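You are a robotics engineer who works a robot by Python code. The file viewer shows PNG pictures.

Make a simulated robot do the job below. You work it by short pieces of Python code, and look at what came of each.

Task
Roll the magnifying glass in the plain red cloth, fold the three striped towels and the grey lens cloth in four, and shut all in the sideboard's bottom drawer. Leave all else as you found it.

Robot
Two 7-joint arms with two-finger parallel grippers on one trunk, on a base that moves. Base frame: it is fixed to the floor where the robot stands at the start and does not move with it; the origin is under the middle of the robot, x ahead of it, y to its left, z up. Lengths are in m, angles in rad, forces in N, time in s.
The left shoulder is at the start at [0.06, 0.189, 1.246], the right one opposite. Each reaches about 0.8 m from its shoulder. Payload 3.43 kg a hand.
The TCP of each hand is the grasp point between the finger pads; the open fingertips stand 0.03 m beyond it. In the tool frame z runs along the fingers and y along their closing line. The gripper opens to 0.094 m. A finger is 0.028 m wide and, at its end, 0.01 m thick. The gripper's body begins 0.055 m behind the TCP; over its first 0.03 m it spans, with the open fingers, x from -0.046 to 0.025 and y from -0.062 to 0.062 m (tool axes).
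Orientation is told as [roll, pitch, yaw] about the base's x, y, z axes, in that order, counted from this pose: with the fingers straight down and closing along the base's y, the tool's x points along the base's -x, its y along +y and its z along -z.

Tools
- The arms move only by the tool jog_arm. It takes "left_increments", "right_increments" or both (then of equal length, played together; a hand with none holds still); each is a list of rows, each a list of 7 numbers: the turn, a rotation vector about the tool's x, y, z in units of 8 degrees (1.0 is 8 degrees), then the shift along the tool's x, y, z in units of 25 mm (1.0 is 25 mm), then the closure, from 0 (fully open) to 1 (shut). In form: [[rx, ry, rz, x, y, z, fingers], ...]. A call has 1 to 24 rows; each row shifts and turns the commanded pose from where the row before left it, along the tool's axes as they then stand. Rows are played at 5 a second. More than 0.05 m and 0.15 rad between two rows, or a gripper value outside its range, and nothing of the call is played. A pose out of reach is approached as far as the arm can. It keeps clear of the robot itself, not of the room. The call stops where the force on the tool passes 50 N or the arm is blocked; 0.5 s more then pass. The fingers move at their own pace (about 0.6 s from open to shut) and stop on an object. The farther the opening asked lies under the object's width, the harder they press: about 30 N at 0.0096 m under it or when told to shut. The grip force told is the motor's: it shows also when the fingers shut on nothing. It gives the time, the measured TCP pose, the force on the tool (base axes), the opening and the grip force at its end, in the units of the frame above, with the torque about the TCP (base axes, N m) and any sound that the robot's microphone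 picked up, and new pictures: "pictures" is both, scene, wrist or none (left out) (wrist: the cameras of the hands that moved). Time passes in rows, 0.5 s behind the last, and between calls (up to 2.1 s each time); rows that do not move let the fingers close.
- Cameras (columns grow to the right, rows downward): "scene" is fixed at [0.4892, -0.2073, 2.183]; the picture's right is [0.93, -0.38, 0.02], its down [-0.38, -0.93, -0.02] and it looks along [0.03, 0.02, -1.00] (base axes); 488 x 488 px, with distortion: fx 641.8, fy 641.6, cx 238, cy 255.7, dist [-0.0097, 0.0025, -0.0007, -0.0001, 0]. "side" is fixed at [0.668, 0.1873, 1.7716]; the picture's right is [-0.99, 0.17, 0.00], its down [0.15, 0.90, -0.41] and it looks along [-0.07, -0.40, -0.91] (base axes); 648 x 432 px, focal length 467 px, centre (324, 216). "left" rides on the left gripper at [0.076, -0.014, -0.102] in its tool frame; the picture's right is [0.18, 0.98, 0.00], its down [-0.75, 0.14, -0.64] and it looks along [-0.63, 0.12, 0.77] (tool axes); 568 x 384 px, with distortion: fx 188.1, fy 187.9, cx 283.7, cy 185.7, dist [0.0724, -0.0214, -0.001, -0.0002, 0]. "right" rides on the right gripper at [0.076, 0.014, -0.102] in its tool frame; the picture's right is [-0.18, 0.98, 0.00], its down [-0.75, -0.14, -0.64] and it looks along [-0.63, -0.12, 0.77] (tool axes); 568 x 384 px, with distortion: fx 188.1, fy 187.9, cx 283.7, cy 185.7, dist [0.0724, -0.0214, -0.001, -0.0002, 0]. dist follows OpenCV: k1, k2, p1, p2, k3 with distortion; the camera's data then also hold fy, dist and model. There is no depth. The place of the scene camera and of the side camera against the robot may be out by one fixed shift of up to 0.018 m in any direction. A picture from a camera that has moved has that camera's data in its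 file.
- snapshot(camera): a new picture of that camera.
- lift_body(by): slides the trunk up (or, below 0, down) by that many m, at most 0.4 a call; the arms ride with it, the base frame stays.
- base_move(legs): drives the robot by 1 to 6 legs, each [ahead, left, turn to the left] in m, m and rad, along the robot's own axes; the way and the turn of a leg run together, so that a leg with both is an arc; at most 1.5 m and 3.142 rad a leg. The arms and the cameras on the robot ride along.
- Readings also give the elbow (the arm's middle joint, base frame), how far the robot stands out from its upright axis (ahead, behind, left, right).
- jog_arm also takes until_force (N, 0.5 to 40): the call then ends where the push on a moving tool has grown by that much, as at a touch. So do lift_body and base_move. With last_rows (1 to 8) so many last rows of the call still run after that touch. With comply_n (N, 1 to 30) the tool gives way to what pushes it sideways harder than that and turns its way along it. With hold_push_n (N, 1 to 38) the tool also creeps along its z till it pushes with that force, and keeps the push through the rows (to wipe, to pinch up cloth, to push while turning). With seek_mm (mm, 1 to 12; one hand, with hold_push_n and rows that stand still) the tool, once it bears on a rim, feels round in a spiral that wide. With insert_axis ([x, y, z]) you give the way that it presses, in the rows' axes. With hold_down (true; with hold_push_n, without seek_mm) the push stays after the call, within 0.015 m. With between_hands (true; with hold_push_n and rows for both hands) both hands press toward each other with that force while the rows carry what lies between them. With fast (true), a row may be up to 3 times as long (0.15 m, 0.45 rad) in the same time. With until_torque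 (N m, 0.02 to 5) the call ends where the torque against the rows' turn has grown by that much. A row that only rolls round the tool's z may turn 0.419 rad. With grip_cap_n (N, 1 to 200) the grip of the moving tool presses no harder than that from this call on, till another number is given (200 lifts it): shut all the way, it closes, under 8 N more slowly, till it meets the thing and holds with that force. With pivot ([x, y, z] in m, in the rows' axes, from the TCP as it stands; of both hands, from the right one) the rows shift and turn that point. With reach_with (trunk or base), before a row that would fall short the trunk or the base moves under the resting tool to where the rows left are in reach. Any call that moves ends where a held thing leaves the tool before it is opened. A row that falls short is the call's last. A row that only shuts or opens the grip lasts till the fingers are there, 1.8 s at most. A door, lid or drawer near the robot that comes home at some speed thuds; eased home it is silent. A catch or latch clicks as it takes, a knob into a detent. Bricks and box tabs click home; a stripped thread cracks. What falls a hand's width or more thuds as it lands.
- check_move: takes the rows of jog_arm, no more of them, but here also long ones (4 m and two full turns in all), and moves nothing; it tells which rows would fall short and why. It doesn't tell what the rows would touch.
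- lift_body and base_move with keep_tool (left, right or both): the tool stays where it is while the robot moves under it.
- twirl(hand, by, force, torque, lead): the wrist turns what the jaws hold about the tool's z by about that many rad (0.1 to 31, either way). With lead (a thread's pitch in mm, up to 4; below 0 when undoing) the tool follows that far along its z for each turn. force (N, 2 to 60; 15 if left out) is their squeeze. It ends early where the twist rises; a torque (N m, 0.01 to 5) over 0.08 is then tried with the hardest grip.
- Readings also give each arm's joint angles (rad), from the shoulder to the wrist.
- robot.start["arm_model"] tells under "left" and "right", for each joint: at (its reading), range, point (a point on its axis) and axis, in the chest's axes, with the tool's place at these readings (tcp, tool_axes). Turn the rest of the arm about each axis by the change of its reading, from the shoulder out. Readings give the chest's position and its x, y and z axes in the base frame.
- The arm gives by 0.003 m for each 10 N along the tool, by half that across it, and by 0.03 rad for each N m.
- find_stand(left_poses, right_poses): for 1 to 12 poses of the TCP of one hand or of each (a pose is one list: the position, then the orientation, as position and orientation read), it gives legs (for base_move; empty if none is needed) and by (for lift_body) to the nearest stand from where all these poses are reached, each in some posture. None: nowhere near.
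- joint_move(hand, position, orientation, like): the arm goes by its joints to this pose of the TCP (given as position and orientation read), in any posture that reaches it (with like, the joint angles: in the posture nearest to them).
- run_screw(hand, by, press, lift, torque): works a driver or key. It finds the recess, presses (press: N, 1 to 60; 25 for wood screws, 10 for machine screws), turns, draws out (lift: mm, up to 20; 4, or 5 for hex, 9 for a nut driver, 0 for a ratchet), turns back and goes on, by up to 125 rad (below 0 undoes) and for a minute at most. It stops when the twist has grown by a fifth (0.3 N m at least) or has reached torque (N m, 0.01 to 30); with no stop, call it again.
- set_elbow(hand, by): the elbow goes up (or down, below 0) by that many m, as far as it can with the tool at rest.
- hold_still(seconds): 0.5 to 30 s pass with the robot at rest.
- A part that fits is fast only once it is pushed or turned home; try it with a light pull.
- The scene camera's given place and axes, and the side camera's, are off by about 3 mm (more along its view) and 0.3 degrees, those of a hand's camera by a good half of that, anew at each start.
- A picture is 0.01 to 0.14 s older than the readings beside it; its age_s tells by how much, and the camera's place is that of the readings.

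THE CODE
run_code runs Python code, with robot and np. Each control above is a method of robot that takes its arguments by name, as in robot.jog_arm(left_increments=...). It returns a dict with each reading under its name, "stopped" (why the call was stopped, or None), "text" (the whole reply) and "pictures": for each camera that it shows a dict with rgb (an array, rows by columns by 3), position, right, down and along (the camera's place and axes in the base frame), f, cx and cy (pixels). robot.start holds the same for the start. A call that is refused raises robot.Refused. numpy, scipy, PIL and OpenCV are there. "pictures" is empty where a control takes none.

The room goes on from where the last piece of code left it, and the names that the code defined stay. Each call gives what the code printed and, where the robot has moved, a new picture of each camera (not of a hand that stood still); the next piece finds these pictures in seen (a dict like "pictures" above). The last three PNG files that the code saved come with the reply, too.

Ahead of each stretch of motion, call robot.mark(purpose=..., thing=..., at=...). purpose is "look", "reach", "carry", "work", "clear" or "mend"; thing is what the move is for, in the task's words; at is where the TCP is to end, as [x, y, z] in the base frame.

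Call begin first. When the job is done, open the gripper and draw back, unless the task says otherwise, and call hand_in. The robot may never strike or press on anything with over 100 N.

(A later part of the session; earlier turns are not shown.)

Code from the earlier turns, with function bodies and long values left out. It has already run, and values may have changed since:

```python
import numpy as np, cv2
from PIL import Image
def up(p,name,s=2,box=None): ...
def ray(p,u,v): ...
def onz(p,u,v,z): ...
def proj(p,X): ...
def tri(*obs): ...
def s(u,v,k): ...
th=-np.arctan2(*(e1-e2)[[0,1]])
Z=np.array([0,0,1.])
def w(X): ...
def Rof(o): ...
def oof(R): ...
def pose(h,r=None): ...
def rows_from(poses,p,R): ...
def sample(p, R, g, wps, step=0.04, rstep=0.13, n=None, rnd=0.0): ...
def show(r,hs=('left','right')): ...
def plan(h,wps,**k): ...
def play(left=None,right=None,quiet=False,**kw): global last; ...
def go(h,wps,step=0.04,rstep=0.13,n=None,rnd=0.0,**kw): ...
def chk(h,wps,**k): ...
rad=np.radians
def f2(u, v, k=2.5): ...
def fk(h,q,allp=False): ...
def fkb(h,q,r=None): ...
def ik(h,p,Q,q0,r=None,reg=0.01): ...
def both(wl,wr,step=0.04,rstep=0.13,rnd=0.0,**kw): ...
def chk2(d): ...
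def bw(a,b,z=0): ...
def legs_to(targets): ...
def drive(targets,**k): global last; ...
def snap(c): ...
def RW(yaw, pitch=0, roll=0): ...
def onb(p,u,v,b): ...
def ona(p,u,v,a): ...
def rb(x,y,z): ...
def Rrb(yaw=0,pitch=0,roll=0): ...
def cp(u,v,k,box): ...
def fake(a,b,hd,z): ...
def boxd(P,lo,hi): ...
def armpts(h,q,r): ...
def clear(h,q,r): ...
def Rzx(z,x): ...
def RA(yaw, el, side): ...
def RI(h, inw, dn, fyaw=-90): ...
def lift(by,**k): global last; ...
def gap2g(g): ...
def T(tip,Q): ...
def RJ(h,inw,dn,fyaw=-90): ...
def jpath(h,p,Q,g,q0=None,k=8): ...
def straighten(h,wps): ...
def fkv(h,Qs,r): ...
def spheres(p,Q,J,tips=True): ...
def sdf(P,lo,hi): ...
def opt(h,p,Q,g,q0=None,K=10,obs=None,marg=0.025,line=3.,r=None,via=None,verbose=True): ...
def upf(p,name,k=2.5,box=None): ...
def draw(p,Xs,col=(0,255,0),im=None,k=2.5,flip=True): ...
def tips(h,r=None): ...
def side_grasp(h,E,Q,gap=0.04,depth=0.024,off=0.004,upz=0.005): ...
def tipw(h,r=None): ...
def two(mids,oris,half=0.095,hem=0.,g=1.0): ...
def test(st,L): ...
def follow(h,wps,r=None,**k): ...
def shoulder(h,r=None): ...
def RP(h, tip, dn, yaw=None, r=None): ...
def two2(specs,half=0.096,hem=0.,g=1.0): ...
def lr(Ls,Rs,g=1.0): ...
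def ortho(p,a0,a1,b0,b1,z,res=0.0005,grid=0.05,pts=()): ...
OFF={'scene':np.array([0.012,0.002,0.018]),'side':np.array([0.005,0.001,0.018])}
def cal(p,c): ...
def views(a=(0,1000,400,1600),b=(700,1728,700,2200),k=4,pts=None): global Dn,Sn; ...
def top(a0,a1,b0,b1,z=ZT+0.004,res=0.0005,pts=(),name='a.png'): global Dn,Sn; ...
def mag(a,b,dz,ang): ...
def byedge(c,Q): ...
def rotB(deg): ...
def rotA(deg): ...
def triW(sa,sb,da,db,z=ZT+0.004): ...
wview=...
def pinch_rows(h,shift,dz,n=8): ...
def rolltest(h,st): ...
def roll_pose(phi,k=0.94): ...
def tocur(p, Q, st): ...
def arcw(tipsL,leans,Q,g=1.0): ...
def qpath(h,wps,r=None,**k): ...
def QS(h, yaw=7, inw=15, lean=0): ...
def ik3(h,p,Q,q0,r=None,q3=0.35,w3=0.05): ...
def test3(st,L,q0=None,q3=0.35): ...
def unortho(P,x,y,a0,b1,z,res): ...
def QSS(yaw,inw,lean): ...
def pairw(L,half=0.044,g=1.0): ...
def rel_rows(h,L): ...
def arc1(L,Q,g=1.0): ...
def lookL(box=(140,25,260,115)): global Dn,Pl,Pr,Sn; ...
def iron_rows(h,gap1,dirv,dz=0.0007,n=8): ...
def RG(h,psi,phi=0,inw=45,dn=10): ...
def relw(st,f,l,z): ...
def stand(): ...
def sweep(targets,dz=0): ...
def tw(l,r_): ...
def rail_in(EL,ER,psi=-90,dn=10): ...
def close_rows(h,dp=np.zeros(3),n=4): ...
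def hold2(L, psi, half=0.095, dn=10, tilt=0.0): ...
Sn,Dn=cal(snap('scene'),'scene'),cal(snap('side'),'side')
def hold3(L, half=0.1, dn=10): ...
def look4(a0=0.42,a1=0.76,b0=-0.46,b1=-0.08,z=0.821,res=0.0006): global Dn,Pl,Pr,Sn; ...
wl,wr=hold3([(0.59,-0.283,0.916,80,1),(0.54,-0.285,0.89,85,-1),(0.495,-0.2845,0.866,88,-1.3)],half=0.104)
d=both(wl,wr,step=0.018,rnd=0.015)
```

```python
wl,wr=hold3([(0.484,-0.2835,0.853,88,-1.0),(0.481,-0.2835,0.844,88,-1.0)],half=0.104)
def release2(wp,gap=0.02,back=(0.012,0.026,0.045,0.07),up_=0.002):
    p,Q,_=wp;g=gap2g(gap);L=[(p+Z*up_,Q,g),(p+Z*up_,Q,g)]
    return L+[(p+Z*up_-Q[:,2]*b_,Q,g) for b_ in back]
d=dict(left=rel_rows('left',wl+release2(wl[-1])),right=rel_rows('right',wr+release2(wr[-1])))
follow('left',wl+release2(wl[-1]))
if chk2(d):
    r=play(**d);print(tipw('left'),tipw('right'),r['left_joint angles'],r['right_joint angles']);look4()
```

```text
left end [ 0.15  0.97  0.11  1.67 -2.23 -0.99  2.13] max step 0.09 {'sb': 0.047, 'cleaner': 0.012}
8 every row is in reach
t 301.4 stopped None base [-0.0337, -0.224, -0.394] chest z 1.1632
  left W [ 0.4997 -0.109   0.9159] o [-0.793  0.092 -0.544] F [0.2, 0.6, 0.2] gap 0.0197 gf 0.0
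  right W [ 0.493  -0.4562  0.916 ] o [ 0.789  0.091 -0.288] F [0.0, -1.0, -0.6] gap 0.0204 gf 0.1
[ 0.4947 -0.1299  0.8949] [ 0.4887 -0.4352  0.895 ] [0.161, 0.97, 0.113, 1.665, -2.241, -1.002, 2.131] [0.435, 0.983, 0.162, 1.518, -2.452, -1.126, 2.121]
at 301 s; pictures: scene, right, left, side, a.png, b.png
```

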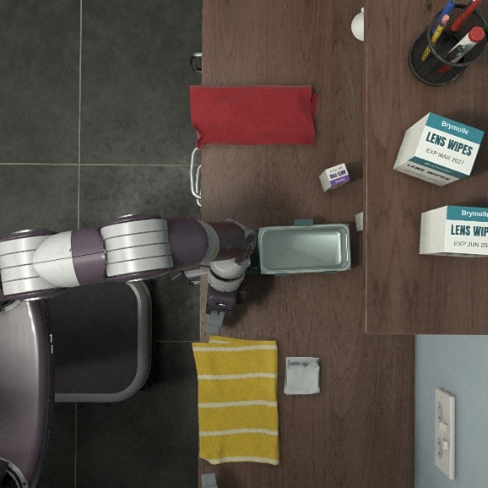

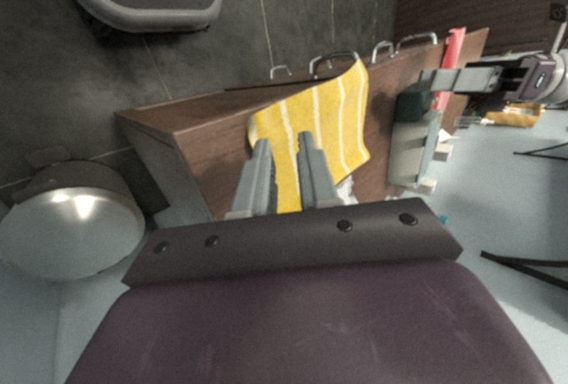

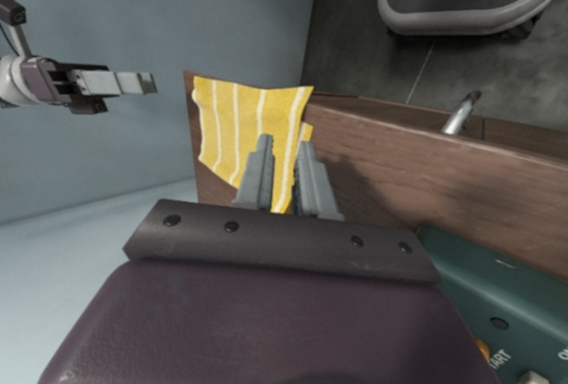

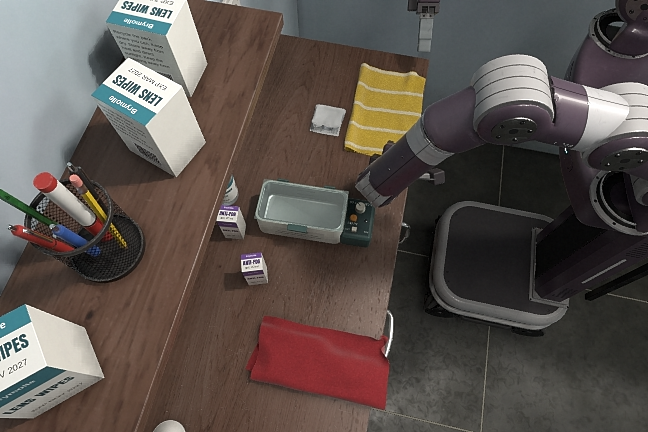

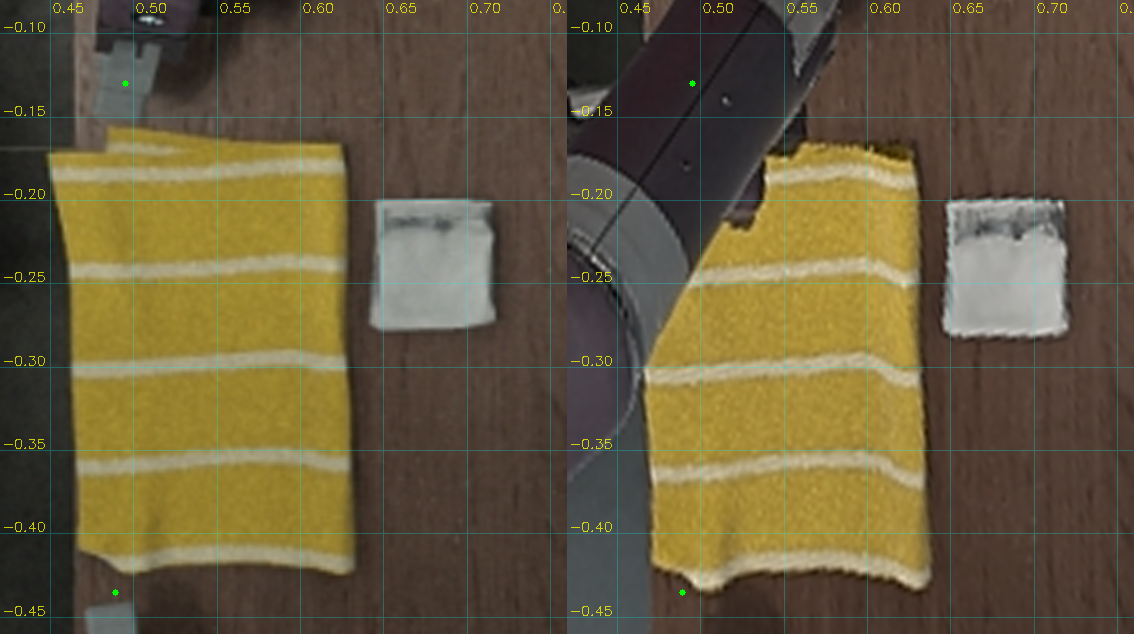

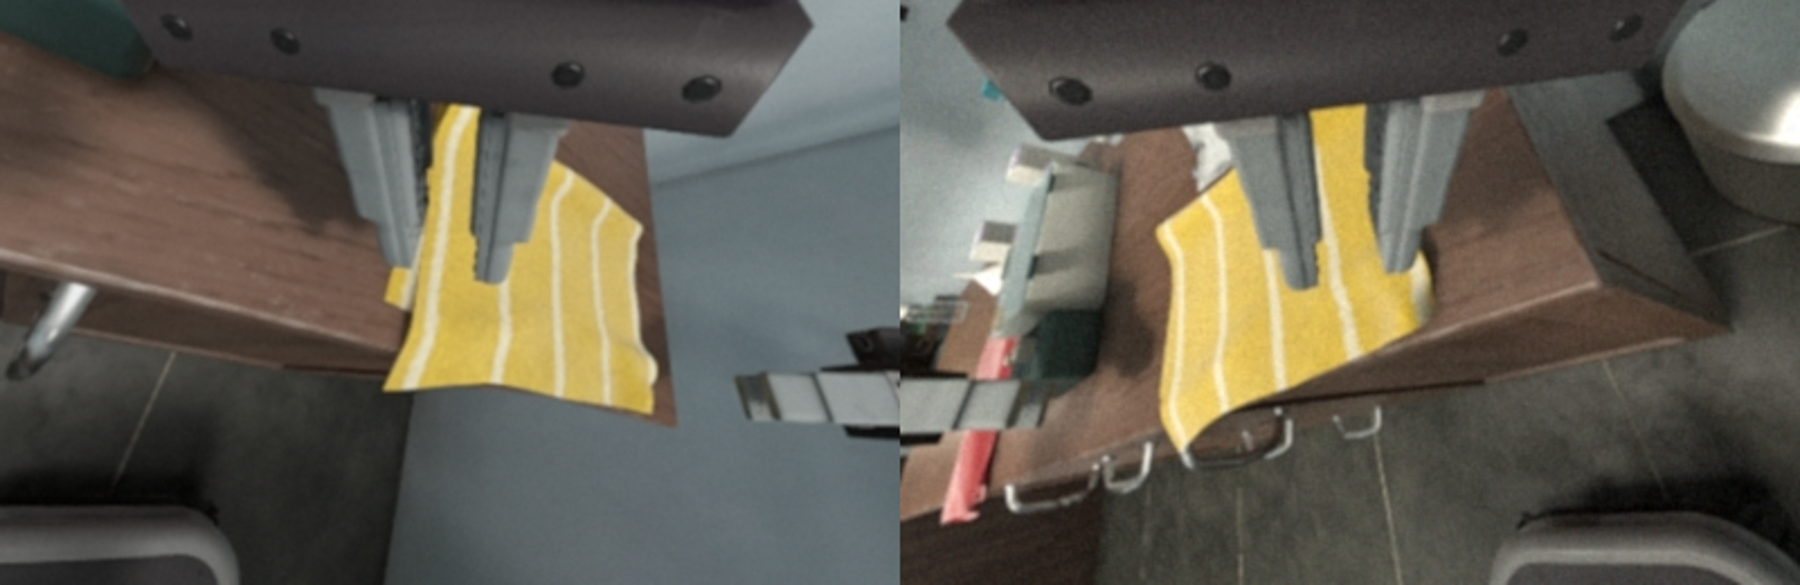

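```python
def t2(st,bs,be,af=0.62,an=0.502,far='left',pf=-2,pn=-32,ln=-26,q0f=(0,1.1,0.35,1.2,-0.5,0.5,0.5),q0n=(0,0.8,0.35,2.2,0,-0.5,0)):
    near='right' if far=='left' else 'left'
    for h,a_,p_,q0 in((far,af,pf,q0f),(near,an,pn,q0n)):
        Q=RW(0,p_)
        test3(st,[(h,(a_,bs,0.824),Q),(h,(a_,(bs+be)/2,0.91),rotA(ln/2)@Q),(h,(a_,be,0.845),rotA(ln)@Q),(h,(a_,be+np.sign(be-bs)*0.045,0.84),rotA(ln*0.1)@Q)],q0=q0)
t2((0.13,-0.25,-12,1.16),-0.405,-0.19)
t2((0.13,-0.16,-28,1.16),-0.405,-0.19)
t2((0.17,-0.29,0,1.16),-0.405,-0.19)
```

```text
(0.13, -0.25, -12, 1.16)
   left [ 0.62  -0.405  0.824] [-0.5   1.04  0.35  1.02 -0.03  0.71  0.73] 0.0 0.0 {}
   left [ 0.62  -0.298  0.91 ] [-0.2   0.63  0.35  1.59  0.42  0.48  0.05] 0.0 0.0 {}
   left [ 0.62  -0.19   0.845] [ 0.18  0.8   0.35  1.69  1.1   0.51 -1.  ] 0.0 0.0 {}
   left [ 0.62  -0.145  0.84 ] [0.06 0.75 0.35 1.7  0.13 0.31 0.03] 0.0 0.0 {}
(0.13, -0.25, -12, 1.16)
   right [ 0.502 -0.405  0.824] [-0.39  0.85  0.35  2.24  0.12 -0.85  0.07] 0.0 0.0 {}
   right [ 0.502 -0.298  0.91 ] [-0.91  0.55  0.35  2.11  1.24 -0.54 -0.64] 0.0 0.0 {}
   right [ 0.502 -0.19   0.845] [-1.19  0.93  0.35  1.52  1.97 -0.77 -1.24] 0.0 0.0 {}
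   right [ 0.502 -0.145  0.84 ] [-1.14  0.85  0.35  1.67  1.47 -0.47 -0.61] 0.0 0.0 {}
(0.13, -0.16, -28, 1.16)
   left [ 0.62  -0.405  0.824] [-0.36  1.07  0.35  0.96 -0.04  0.75  0.87] 0.0 0.0 {}
   left [ 0.62  -0.298  0.91 ] [-0.09  0.61  0.35  1.65  0.43  0.42  0.2 ] 0.0 0.0 {}
   left [ 0.62  -0.19   0.845] [ 0.29  0.75  0.35  1.86  1.47  0.44 -1.23] 0.0 0.0 {}
   left [ 0.62  -0.145  0.84 ] [0.16 0.71 0.35 1.83 0.15 0.21 0.18] 0.0 0.0 {}
(0.13, -0.16, -28, 1.16)
   right [ 0.502 -0.405  0.824] [-0.31  0.83  0.35  2.05 -0.16 -0.64 -0.02] 0.0 0.0 {}
   right [ 0.502 -0.298  0.91 ] [-0.83  0.55  0.35  2.1   0.84 -0.5  -0.6 ] 0.0 0.0 {}
   right [ 0.502 -0.19   0.845] [-1.21  0.89  0.35  1.68  1.61 -0.68 -1.1 ] 0.0 0.0 {}
   right [ 0.502 -0.145  0.84 ] [-1.14  0.82  0.35  1.79  0.97 -0.44 -0.36] 0.0 0.0 {}
(0.17, -0.29, 0, 1.16)
   left [ 0.62  -0.405  0.824] [-0.67  0.99  0.35  1.13 -0.04  0.64  0.7 ] 0.0 0.0 {}
   left [ 0.62  -0.298  0.91 ] [-0.36  0.61  0.35  1.64  0.45  0.47 -0.03] 0.0 0.0 {}
   left [ 0.62  -0.19   0.845] [ 0.03  0.8   0.35  1.7   1.07  0.52 -1.03] 0.0 0.0 {}
   left [ 0.62  -0.145  0.84 ] [-0.09  0.75  0.35  1.72  0.14  0.29 -0.05] 0.0 0.0 {}
(0.17, -0.29, 0, 1.16)
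   right [ 0.502 -0.405  0.824] [-0.45  0.94  0.35  2.45  0.26 -1.12  0.28] 0.0 0.0 {}
   right [ 0.502 -0.298  0.91 ] [-0.98  0.53  0.35  2.23  1.39 -0.59 -0.48] 0.0 0.0 {}
   right [ 0.502 -0.19   0.845] [-1.19  0.92  0.35  1.56  2.11 -0.82 -1.16] 0.0 0.0 {}
   right [ 0.502 -0.145  0.84 ] [-1.16  0.83  0.35  1.73  1.61 -0.52 -0.53] 0.0 0.0 {}
at 301 s; pictures: none, as the robot has not moved
```

```python
ST2=(0.13,-0.25,-12,1.16);g=gap2g(0.032)
QF2=RW(0,-2);QN2=RW(0,-32)
pf,Qf=tocur(T((0.62,-0.403,0.885),QF2),QF2,ST2);pn,Qn=tocur(T((0.495,-0.403,0.885),QN2),QN2,ST2);print(w(pf),w(pn))
wl=opt('left',pf,Qf,g,q0=np.array([-0.5,0.9,0.35,1.2,0,0.7,0.7]),obs=['sb','cleaner','shelf'],via=bw(0.54,-0.185,0.945))
wr=opt('right',pn,Qn,g,q0=np.array([-0.4,0.7,0.35,2.2,0.1,-0.8,0.1]),obs=['sb'],via=bw(0.445,-0.39,0.93))
d=both(wl,wr);chk2(d)
print(qpath('left',wl,step=0.02,rstep=0.07)[::2].round(2))
print(np.round([w(x[1][:,2]) for x in wl],2))
```

```text
[ 0.566  -0.2657  0.915 ] [ 0.4293 -0.2952  0.9104]
left end [-0.49  1.09 -0.1   1.4  -0.04  0.72  0.72] err 0.0 off line 0.029 clear {'sb': 0.048, 'cleaner': 0.017}
right end [-0.42  0.58  0.4   2.33  0.16 -0.72  0.05] err 0.0 off line 0.021 clear {'sb': 0.048}
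11 every row is in reach
[[ 0.16  0.97  0.11  1.66 -2.24 -1.    2.13]
 [ 0.09  0.91  0.14  1.72 -2.08 -0.85  2.06]
 [ 0.02  0.84  0.18  1.78 -1.91 -0.7   1.98]
 [-0.06  0.77  0.22  1.81 -1.73 -0.54  1.89]
 [-0.15  0.72  0.27  1.8  -1.55 -0.39  1.81]
 [-0.24  0.67  0.33  1.76 -1.4  -0.22  1.77]
 [-0.34  0.75  0.19  1.79 -1.38 -0.04  1.85]
 [-0.43  0.95 -0.14  1.86 -0.67  0.17  1.24]
 [-0.47  1.04 -0.19  1.7  -0.34  0.41  0.97]
 [-0.49  1.12 -0.23  1.55 -0.12  0.62  0.79]]
[[-0.03 -0.66 -0.75]
 [ 0.09 -0.59 -0.8 ]
 [ 0.2  -0.5  -0.84]
 [ 0.29 -0.39 -0.87]
 [ 0.35 -0.27 -0.9 ]
 [ 0.37 -0.14 -0.92]
 [ 0.34 -0.04 -0.94]
 [ 0.28  0.02 -0.96]
 [ 0.17  0.04 -0.98]
 [ 0.03  0.01 -1.  ]]
at 301 s; pictures: scene, side
```

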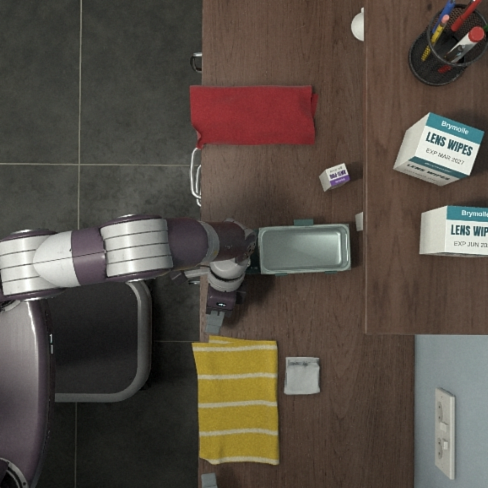

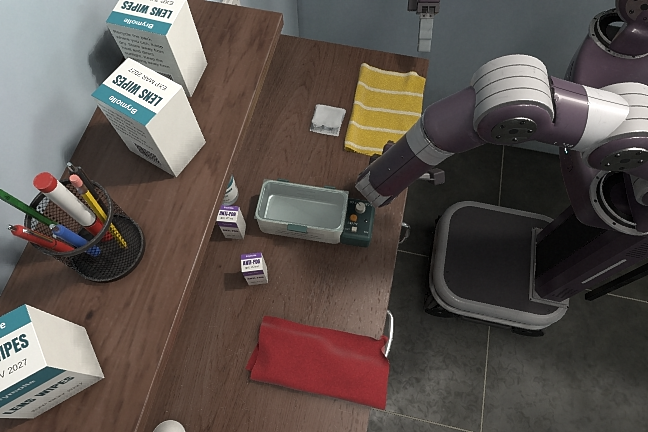

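```python
robot.mark(purpose='reach',thing='right edge of the yellow striped towel',at=[float(x) for x in T((0.62,-0.403,0.822),QF2)])
r=play(**d);print(r['left_joint angles'],r['right_joint angles'])
if not r['stopped'] and r['left_joint angles'][5]>0:
    tg=[(ST2[0],ST2[1],th+rad(ST2[2]))];sweep(tg);drive(tg);print(tipw('left'),tipw('right'))
    Pr,Pl=snap('right'),snap('left')
    Image.fromarray(np.hstack([ortho(P,0.43,0.73,-0.48,-0.14,0.821,0.0004,pts=[tipw('left'),tipw('right')]) for P in(Pl,Pr)])).save('a.png')
```

```text
t 304.3 stopped None base [-0.0337, -0.224, -0.394] chest z 1.1634
  left W [ 0.5655 -0.2667  0.915 ] o [ 0.    -0.037 -0.18 ] F [-0.6, 0.3, 0.5] gap 0.0317 gf 0.0
  right W [ 0.4284 -0.2951  0.911 ] o [-0.002 -0.562 -0.185] F [-0.1, -0.6, 0.6] gap 0.0314 gf 0.0
[-0.487, 1.134, -0.201, 1.466, -0.037, 0.714, 0.731] [-0.429, 0.124, 1.03, 1.943, 0.239, -0.52, -0.023]
{'base-sb': 0.069}
[[ 0.0772 -0.0227 -0.2132]]
t 305.9 stopped None base [0.0222, -0.2901, -0.615] chest z 1.1633
  left W [ 0.6219 -0.4058  0.9141] o [-0.002 -0.035 -0.396] F [0.2, 0.5, 0.8] gap 0.0317 gf 0.0
  right W [ 0.482  -0.4051  0.9103] o [ 0.    -0.56  -0.403] F [-0.1, -0.5, 0.4] gap 0.0314 gf 0.0
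base W [ 0.1328 -0.2589] -0.21725092100095156
[ 0.623  -0.4058  0.8841] [ 0.4979 -0.4052  0.8849]
at 306 s; pictures: scene, right, left, side, a.png
```

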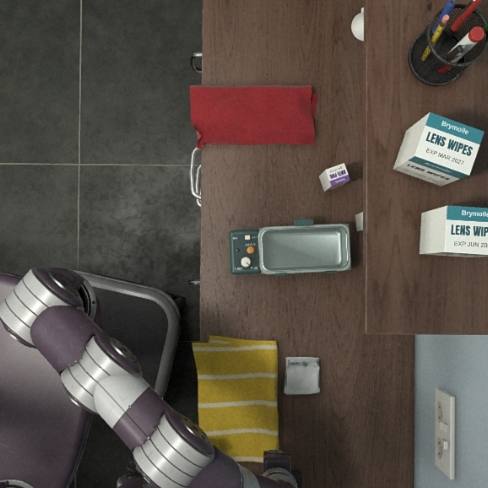

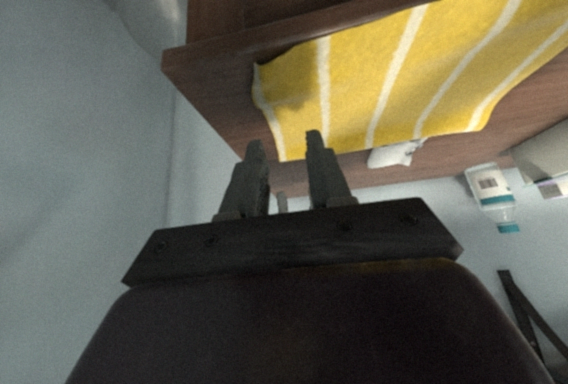

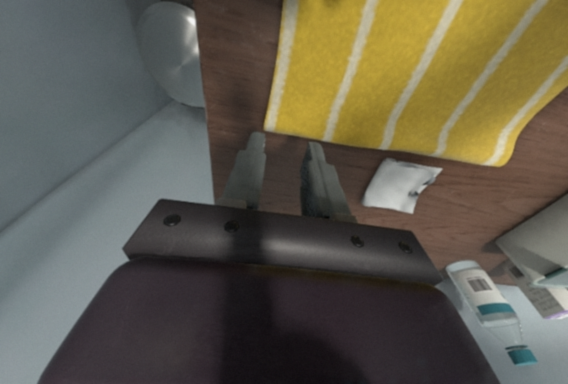

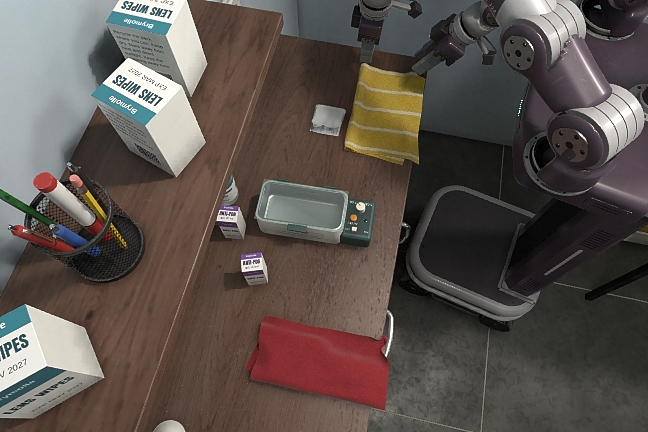

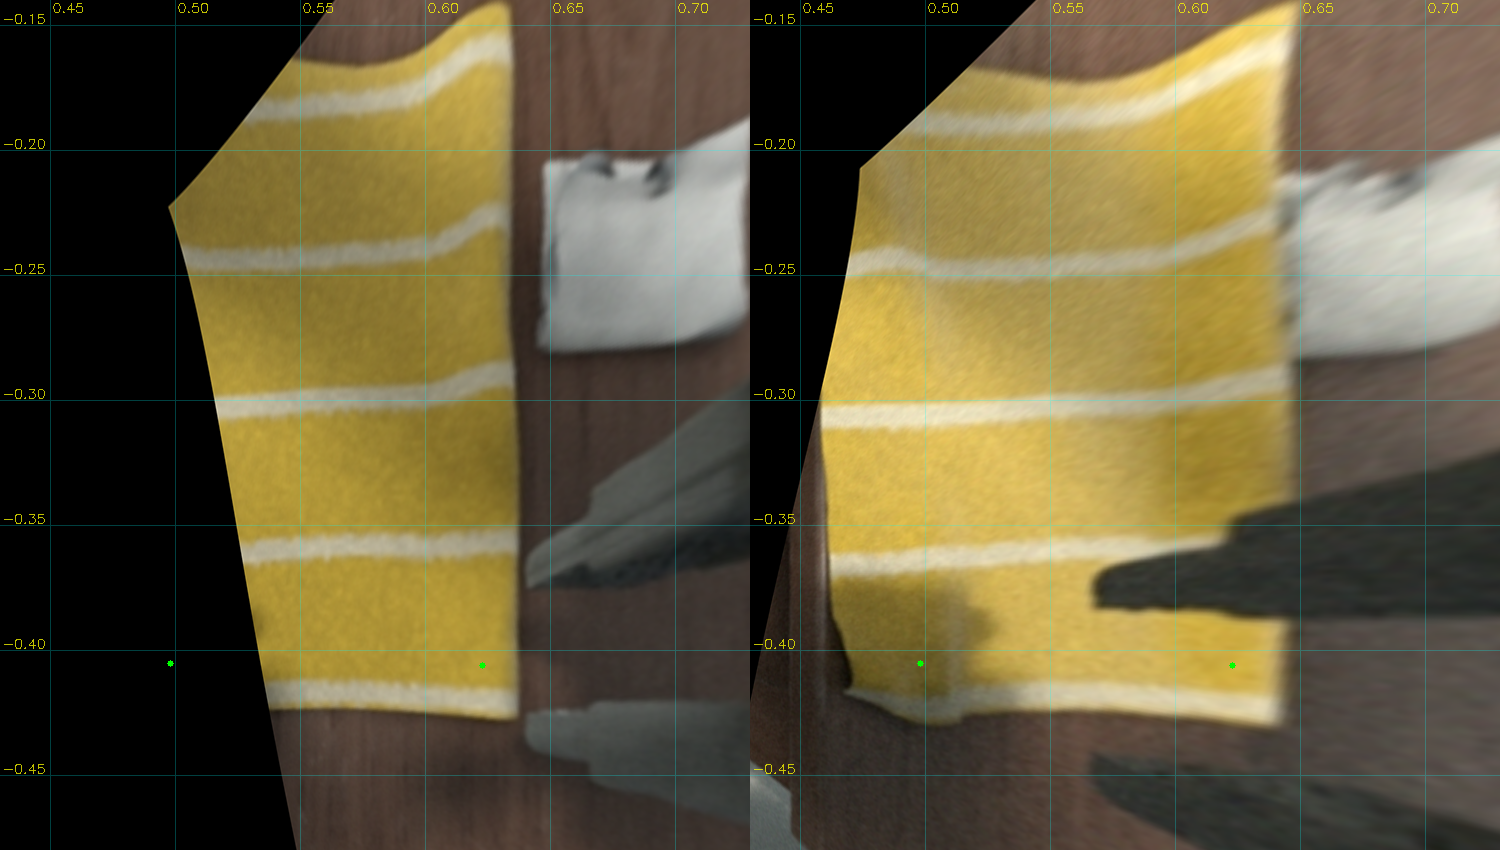

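```python
OFF['scene']=np.array([0.009,0.025,0.018]);OFF['side']=np.array([0.004,0.024,0.018])
gf,gn=gap2g(0.032),gap2g(0.036)
d=both([(T((0.618,-0.414,0.835),QF2),QF2,gf),(T((0.618,-0.414,0.8195),QF2),QF2,gf)],[(T((0.503,-0.414,0.84),QN2),QN2,gn),(T((0.503,-0.414,0.8255),QN2),QN2,gn)],step=0.011)
if chk2(d):
    r=play(**d,pictures='wrist');print(tipw('left'),tipw('right'));wview(r)
```

```text
6 every row is in reach
t 307.6 stopped None base [0.0221, -0.29, -0.615] chest z 1.1637
  left W [ 0.6152 -0.4134  0.851 ] o [-0.001 -0.036 -0.396] F [1.1, 0.4, 2.8] gap 0.0319 gf 0.2
  right W [ 0.4866 -0.4129  0.8534] o [ 0.004 -0.567 -0.403] F [-1.3, -1.7, 9.2] gap 0.0343 gf 0.1
[ 0.6163 -0.4134  0.821 ] [ 0.5028 -0.4129  0.8281]
at 308 s; pictures: scene, right, left, side, c.png
```

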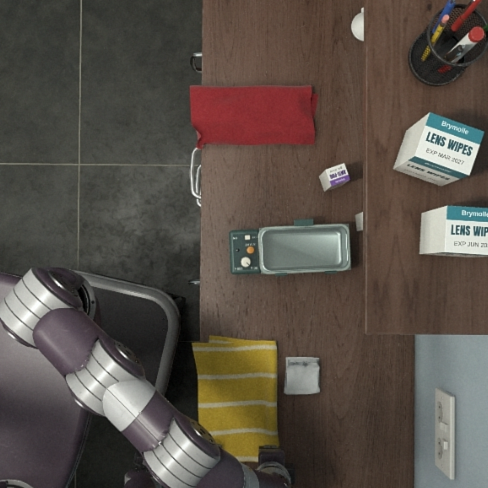

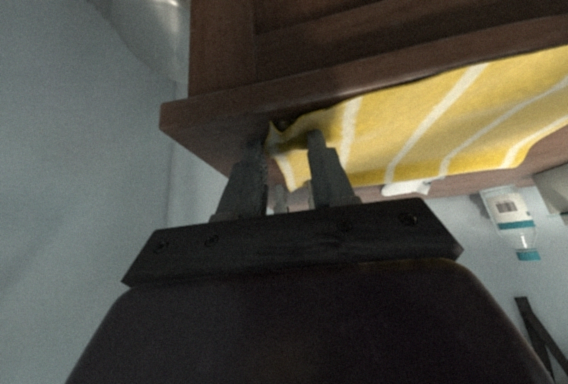

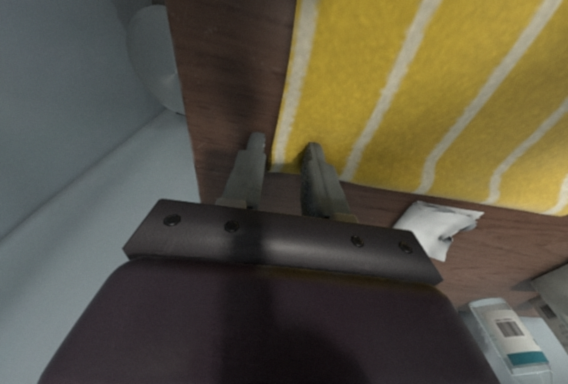

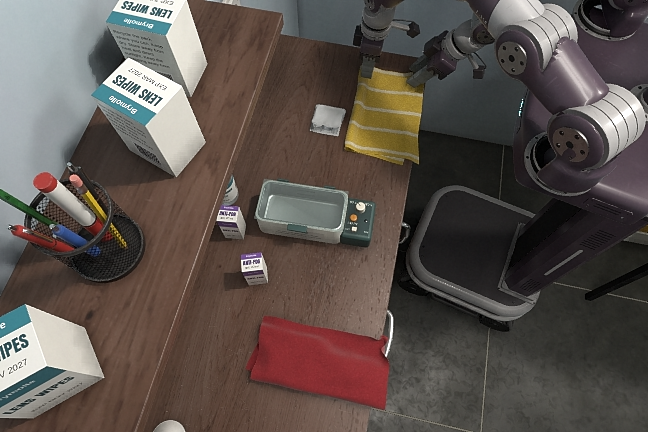

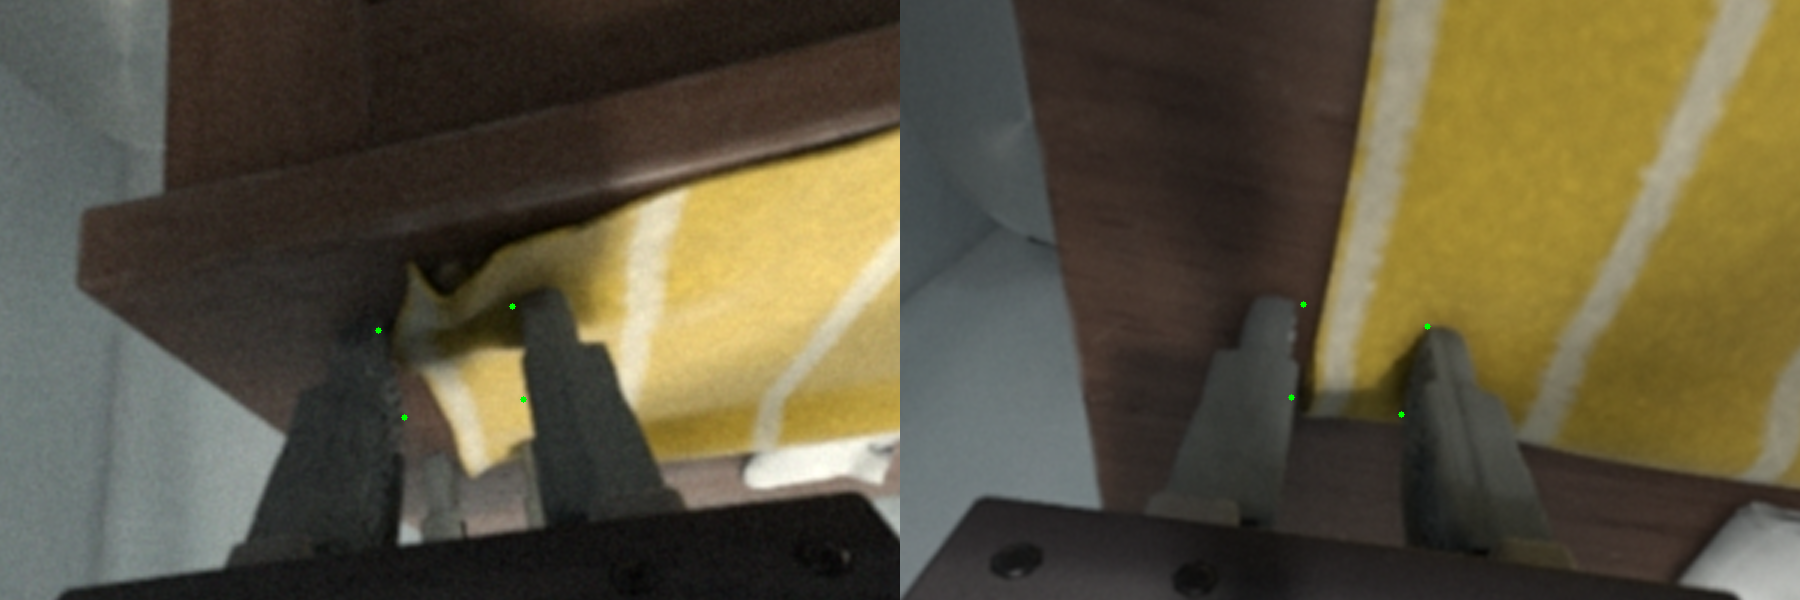

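```python
r=play(left=pinch_rows('left',bw(0,0.012),0.0014),right=pinch_rows('right',bw(0,0.013),-0.0002));print(tipw('left'),tipw('right'))
robot.mark(purpose='work',thing='fold the yellow striped towel',at=[float(x) for x in T((0.615,-0.19,0.845),rotA(-26)@QF2)])
def arc2(L,af,an):
    return arc1([((af,b,z),l) for b,z,l in L],QF2),arc1([((an,b,z+0.006),l) for b,z,l in L],QN2)
wl,wr=arc2([(-0.392,0.845,-3),(-0.365,0.88,-7)],0.616,0.503)
d=both(wl,wr,step=0.014,rnd=0.008)
if chk2(d):
    r=play(**d,pictures='wrist');print(tipw('left'),tipw('right'));wview(r);up(snap('side'),'b.png',s=8,box=(330,30,470,175))
```

```text
t 309.6 stopped None base [0.0221, -0.29, -0.615] chest z 1.1634
  left W [ 0.616  -0.4025  0.8509] o [-0.002 -0.035 -0.394] F [-0.3, -0.7, 4.7] gap 0.0019 gf 29.9
  right W [ 0.4871 -0.4014  0.8539] o [ 0.002 -0.567 -0.401] F [-1.0, -1.8, 6.0] gap 0.0024 gf 30.3
[ 0.6171 -0.4026  0.8209] [ 0.5032 -0.4014  0.8286]
6 every row is in reach
t 311.8 stopped None base [0.0221, -0.29, -0.615] chest z 1.1634
  left W [ 0.6146 -0.36    0.9077] o [-0.119 -0.038 -0.398] F [0.0, 0.6, -0.3] gap 0.0019 gf 29.8
  right W [ 0.4864 -0.3613  0.9086] o [-0.145 -0.546 -0.319] F [-0.2, -0.5, 0.4] gap 0.0024 gf 30.0
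[ 0.6158 -0.3636  0.8779] [ 0.5021 -0.3644  0.8832]
at 312 s; pictures: scene, right, left, side, c.png, b.png
```

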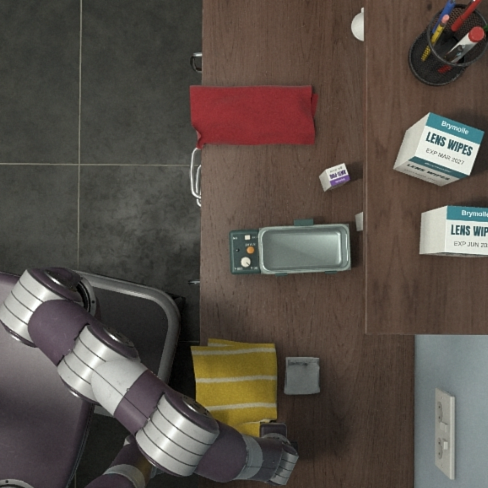

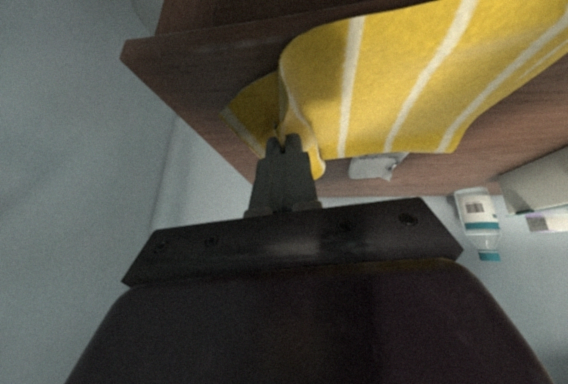

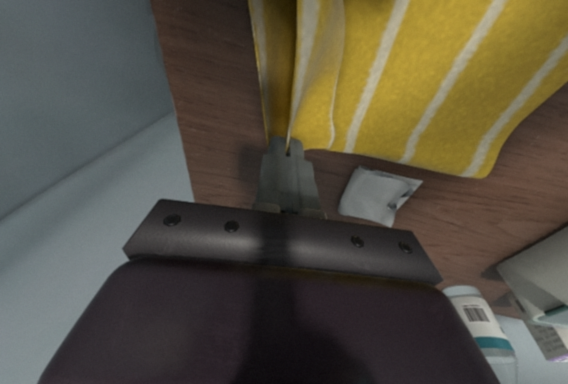

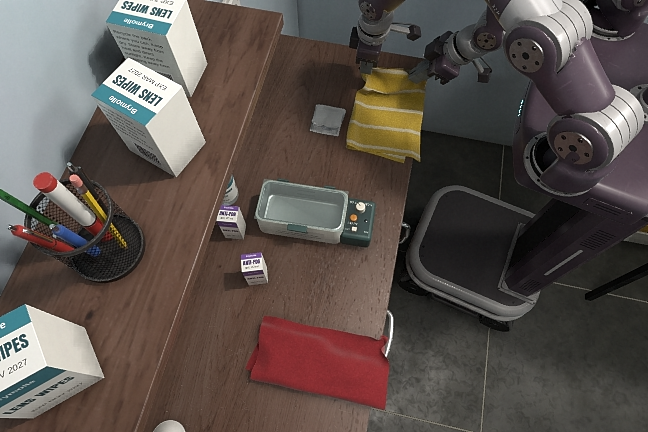

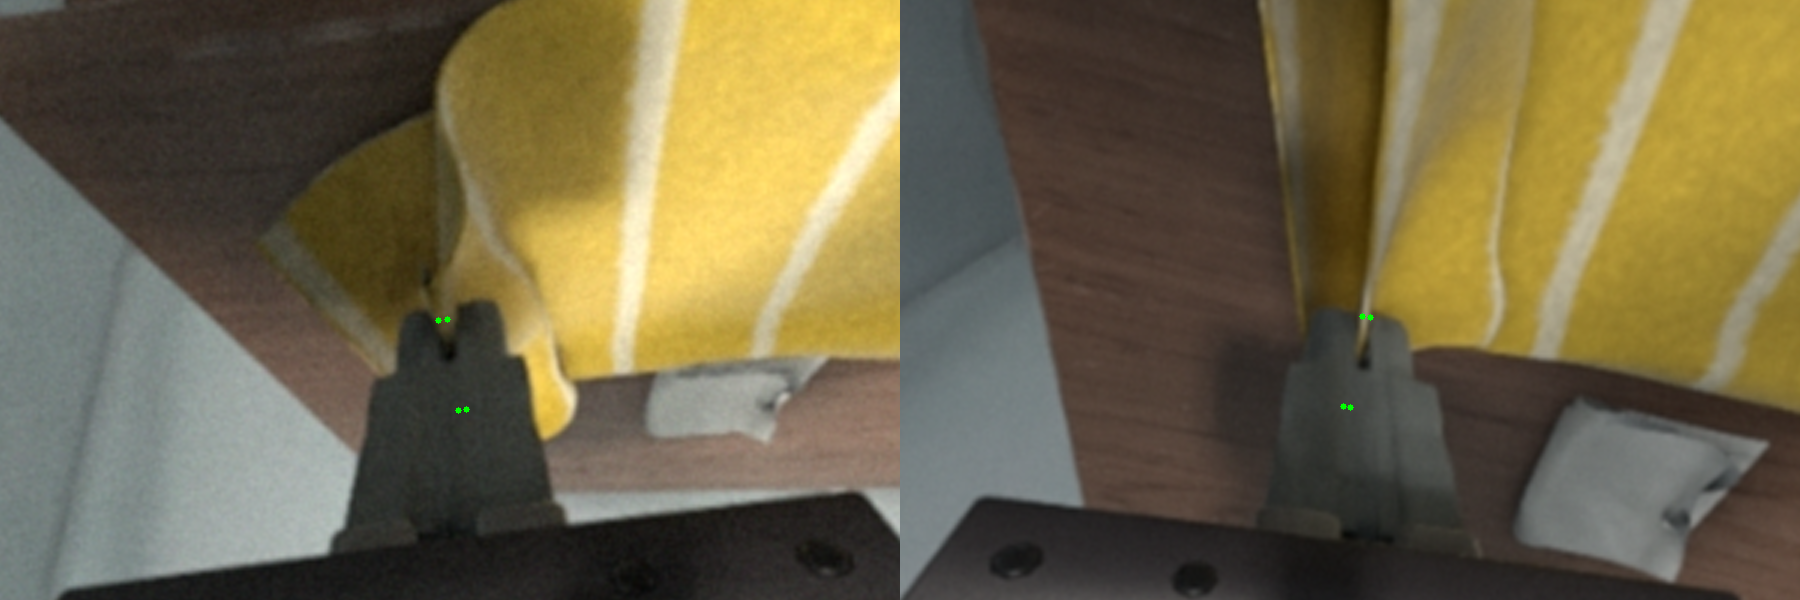

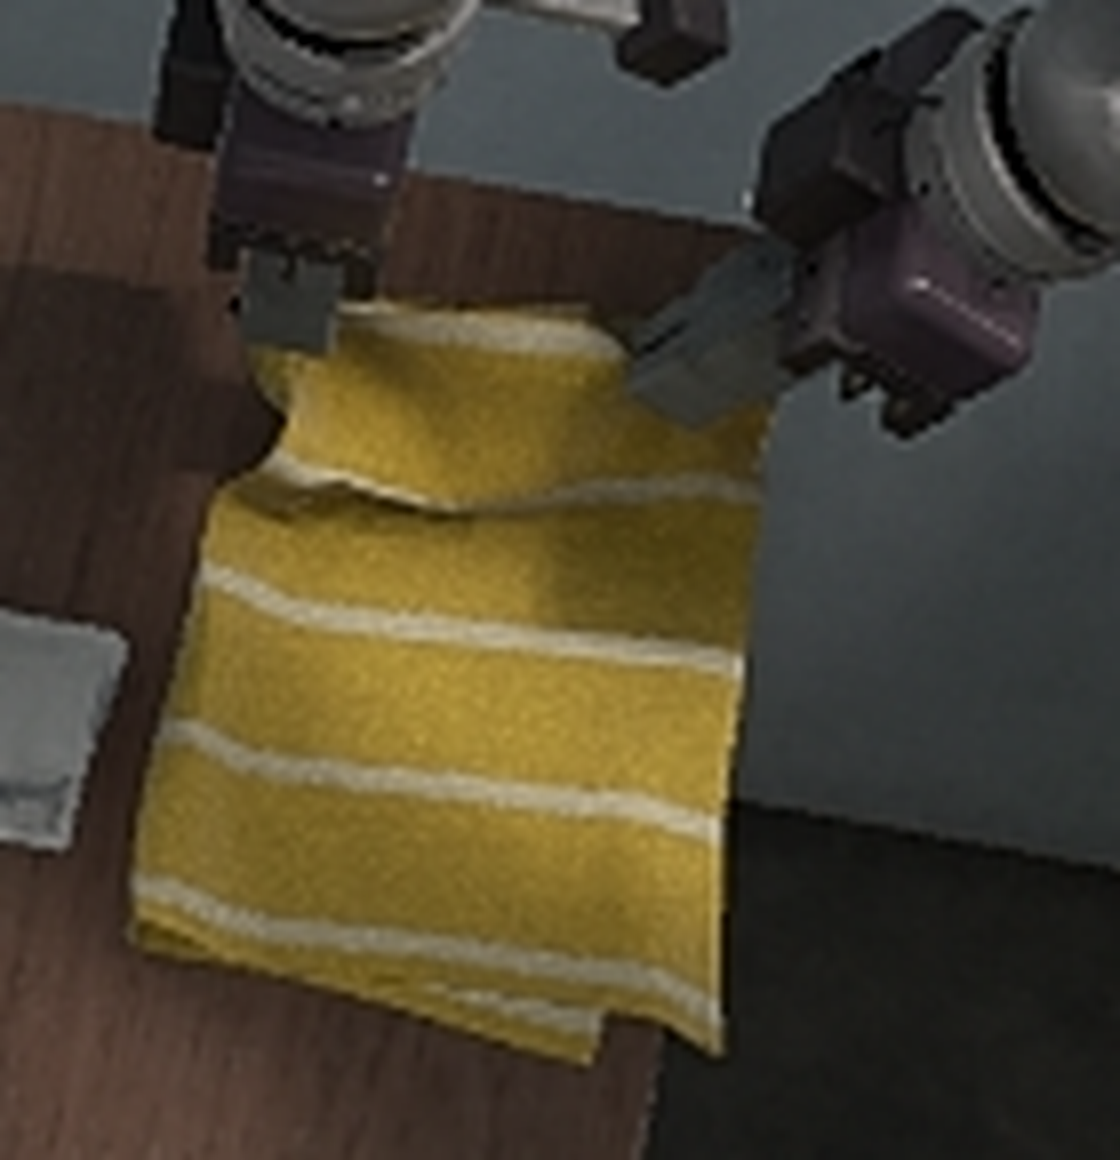

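```python
Pr,Pl=r['pictures']['right'],r['pictures']['left'];Dn=cal(snap('side'),'side')
for z in (0.82,0.835,0.85,0.865,0.88): print(z,w(onz(Pr,*s(660,340,3),z)).round(3),w(onz(Pr,*s(835,215,3),z)).round(3),'side',w(onz(Dn,*cp(590,305,8,(330,30)),z)).round(3),'left',w(onz(Pl,249,0,z)).round(3),w(onz(Pl,260,80,z)).round(3))
up(Pr,'a.png',s=6,box=(190,10,400,200));up(Pl,'b.png',s=6,box=(200,0,410,190))
```

```text
0.82 [ 0.523 -0.438  0.82 ] [ 0.482 -0.368  0.82 ] side [ 0.531 -0.444  0.82 ] left [ 0.535 -0.412  0.82 ] [ 0.582 -0.4    0.82 ]
0.835 [ 0.505 -0.427  0.835] [ 0.469 -0.365  0.835] side [ 0.531 -0.43   0.835] left [ 0.535 -0.408  0.835] [ 0.579 -0.397  0.835]
0.85 [ 0.488 -0.416  0.85 ] [ 0.456 -0.362  0.85 ] side [ 0.531 -0.417  0.85 ] left [ 0.535 -0.404  0.85 ] [ 0.575 -0.394  0.85 ]
0.865 [ 0.47  -0.405  0.865] [ 0.443 -0.359  0.865] side [ 0.532 -0.403  0.865] left [ 0.535 -0.4    0.865] [ 0.571 -0.391  0.865]
0.88 [ 0.452 -0.394  0.88 ] [ 0.43  -0.356  0.88 ] side [ 0.532 -0.389  0.88 ] left [ 0.535 -0.396  0.88 ] [ 0.567 -0.388  0.88 ]
at 312 s; pictures: a.png, b.png
```

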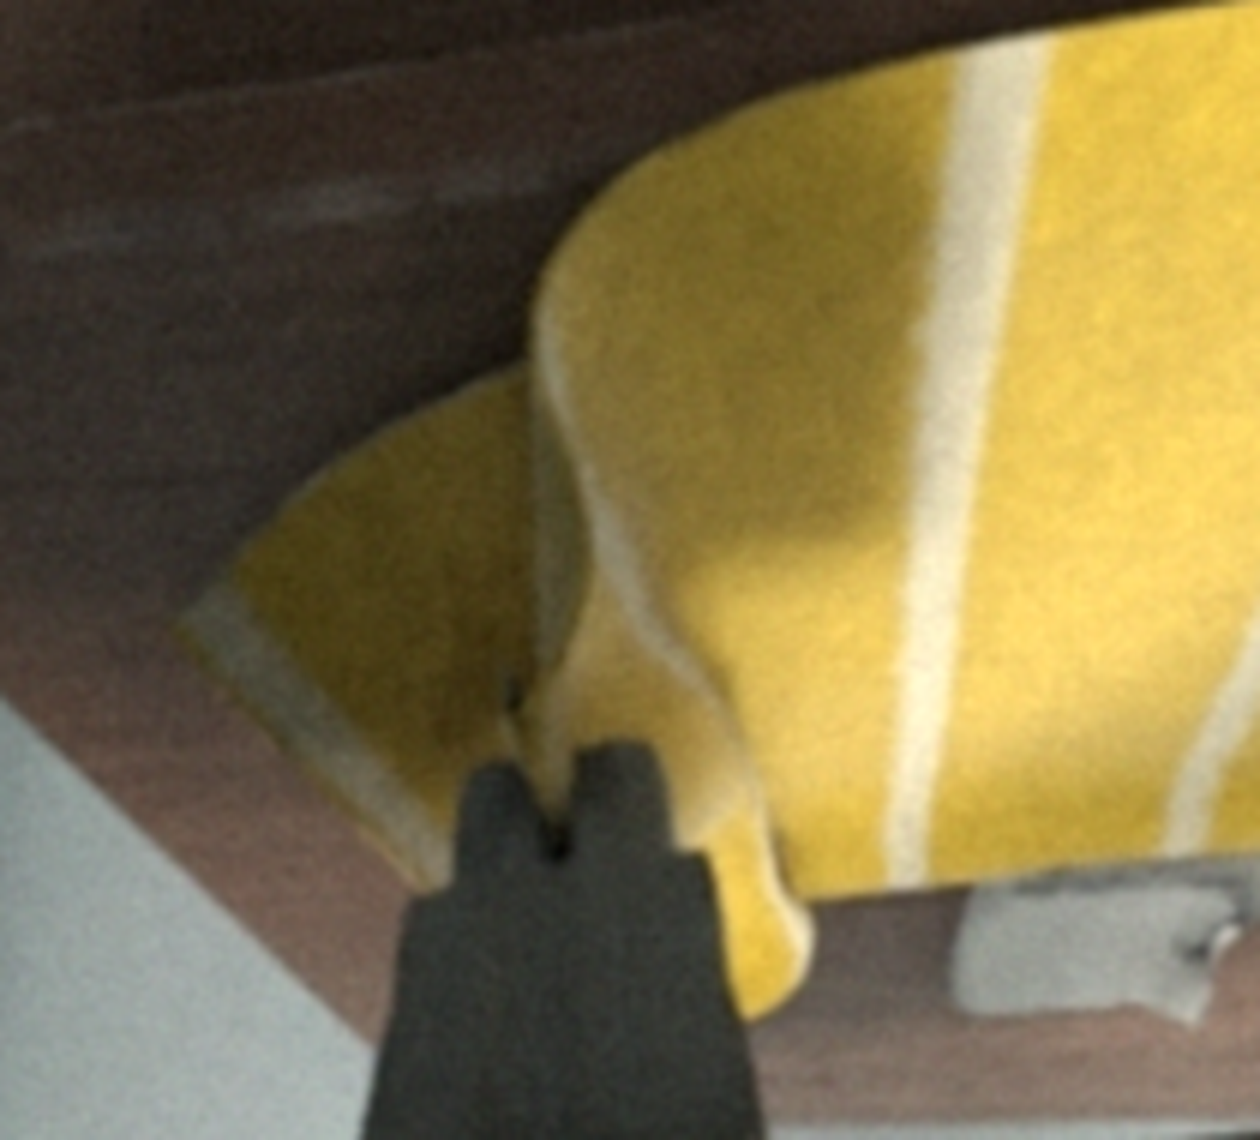

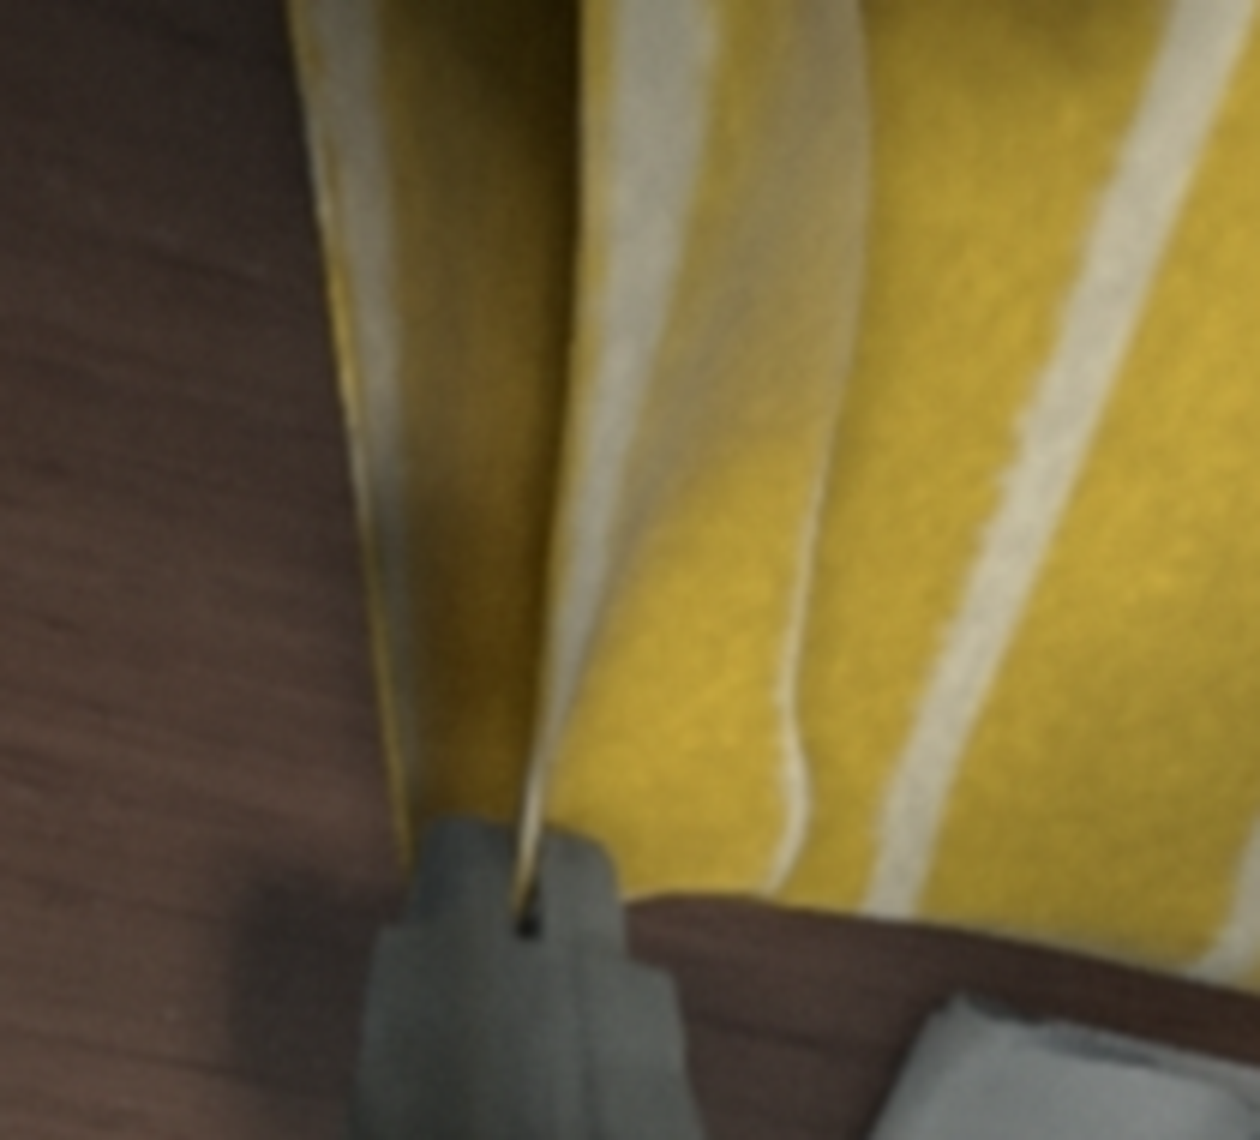

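```python
wl,wr=arc2([(-0.33,0.905,-11),(-0.285,0.918,-15),(-0.255,0.912,-18)],0.616,0.503)
d=both(wl,wr,step=0.016,rnd=0.008)
def look5():
    global Pr,Pl,Sn,Dn
    Pr=snap('right');Pl=snap('left');Sn=cal(snap('scene'),'scene');Dn=cal(snap('side'),'side')
    Image.fromarray(np.hstack([P['rgb'][:230,130:470] for P in(Pr,Pl)])).resize((1904,644),Image.BICUBIC).save('a.png')
    Image.fromarray(np.hstack([ortho(P,0.42,0.74,-0.46,-0.08,0.825,0.0005,pts=[tipw('left'),tipw('right')]) for P in(Sn,Dn)])).save('b.png')
if chk2(d):
    r=play(**d);print(tipw('left'),tipw('right'));look5()
```

```text
8 every row is in reach
t 314.6 stopped None base [0.0221, -0.29, -0.615] chest z 1.1634
  left W [ 0.6147 -0.2462  0.9404] o [-0.316 -0.032 -0.387] F [0.0, 0.9, 0.4] gap 0.0019 gf 30.8
  right W [ 0.4869 -0.247   0.9419] o [-0.363 -0.526 -0.211] F [0.3, -0.4, 0.3] gap 0.0024 gf 30.5
[ 0.6157 -0.2555  0.9119] [ 0.5027 -0.2548  0.9176]
at 315 s; pictures: scene, right, left, side, a.png, b.png
```

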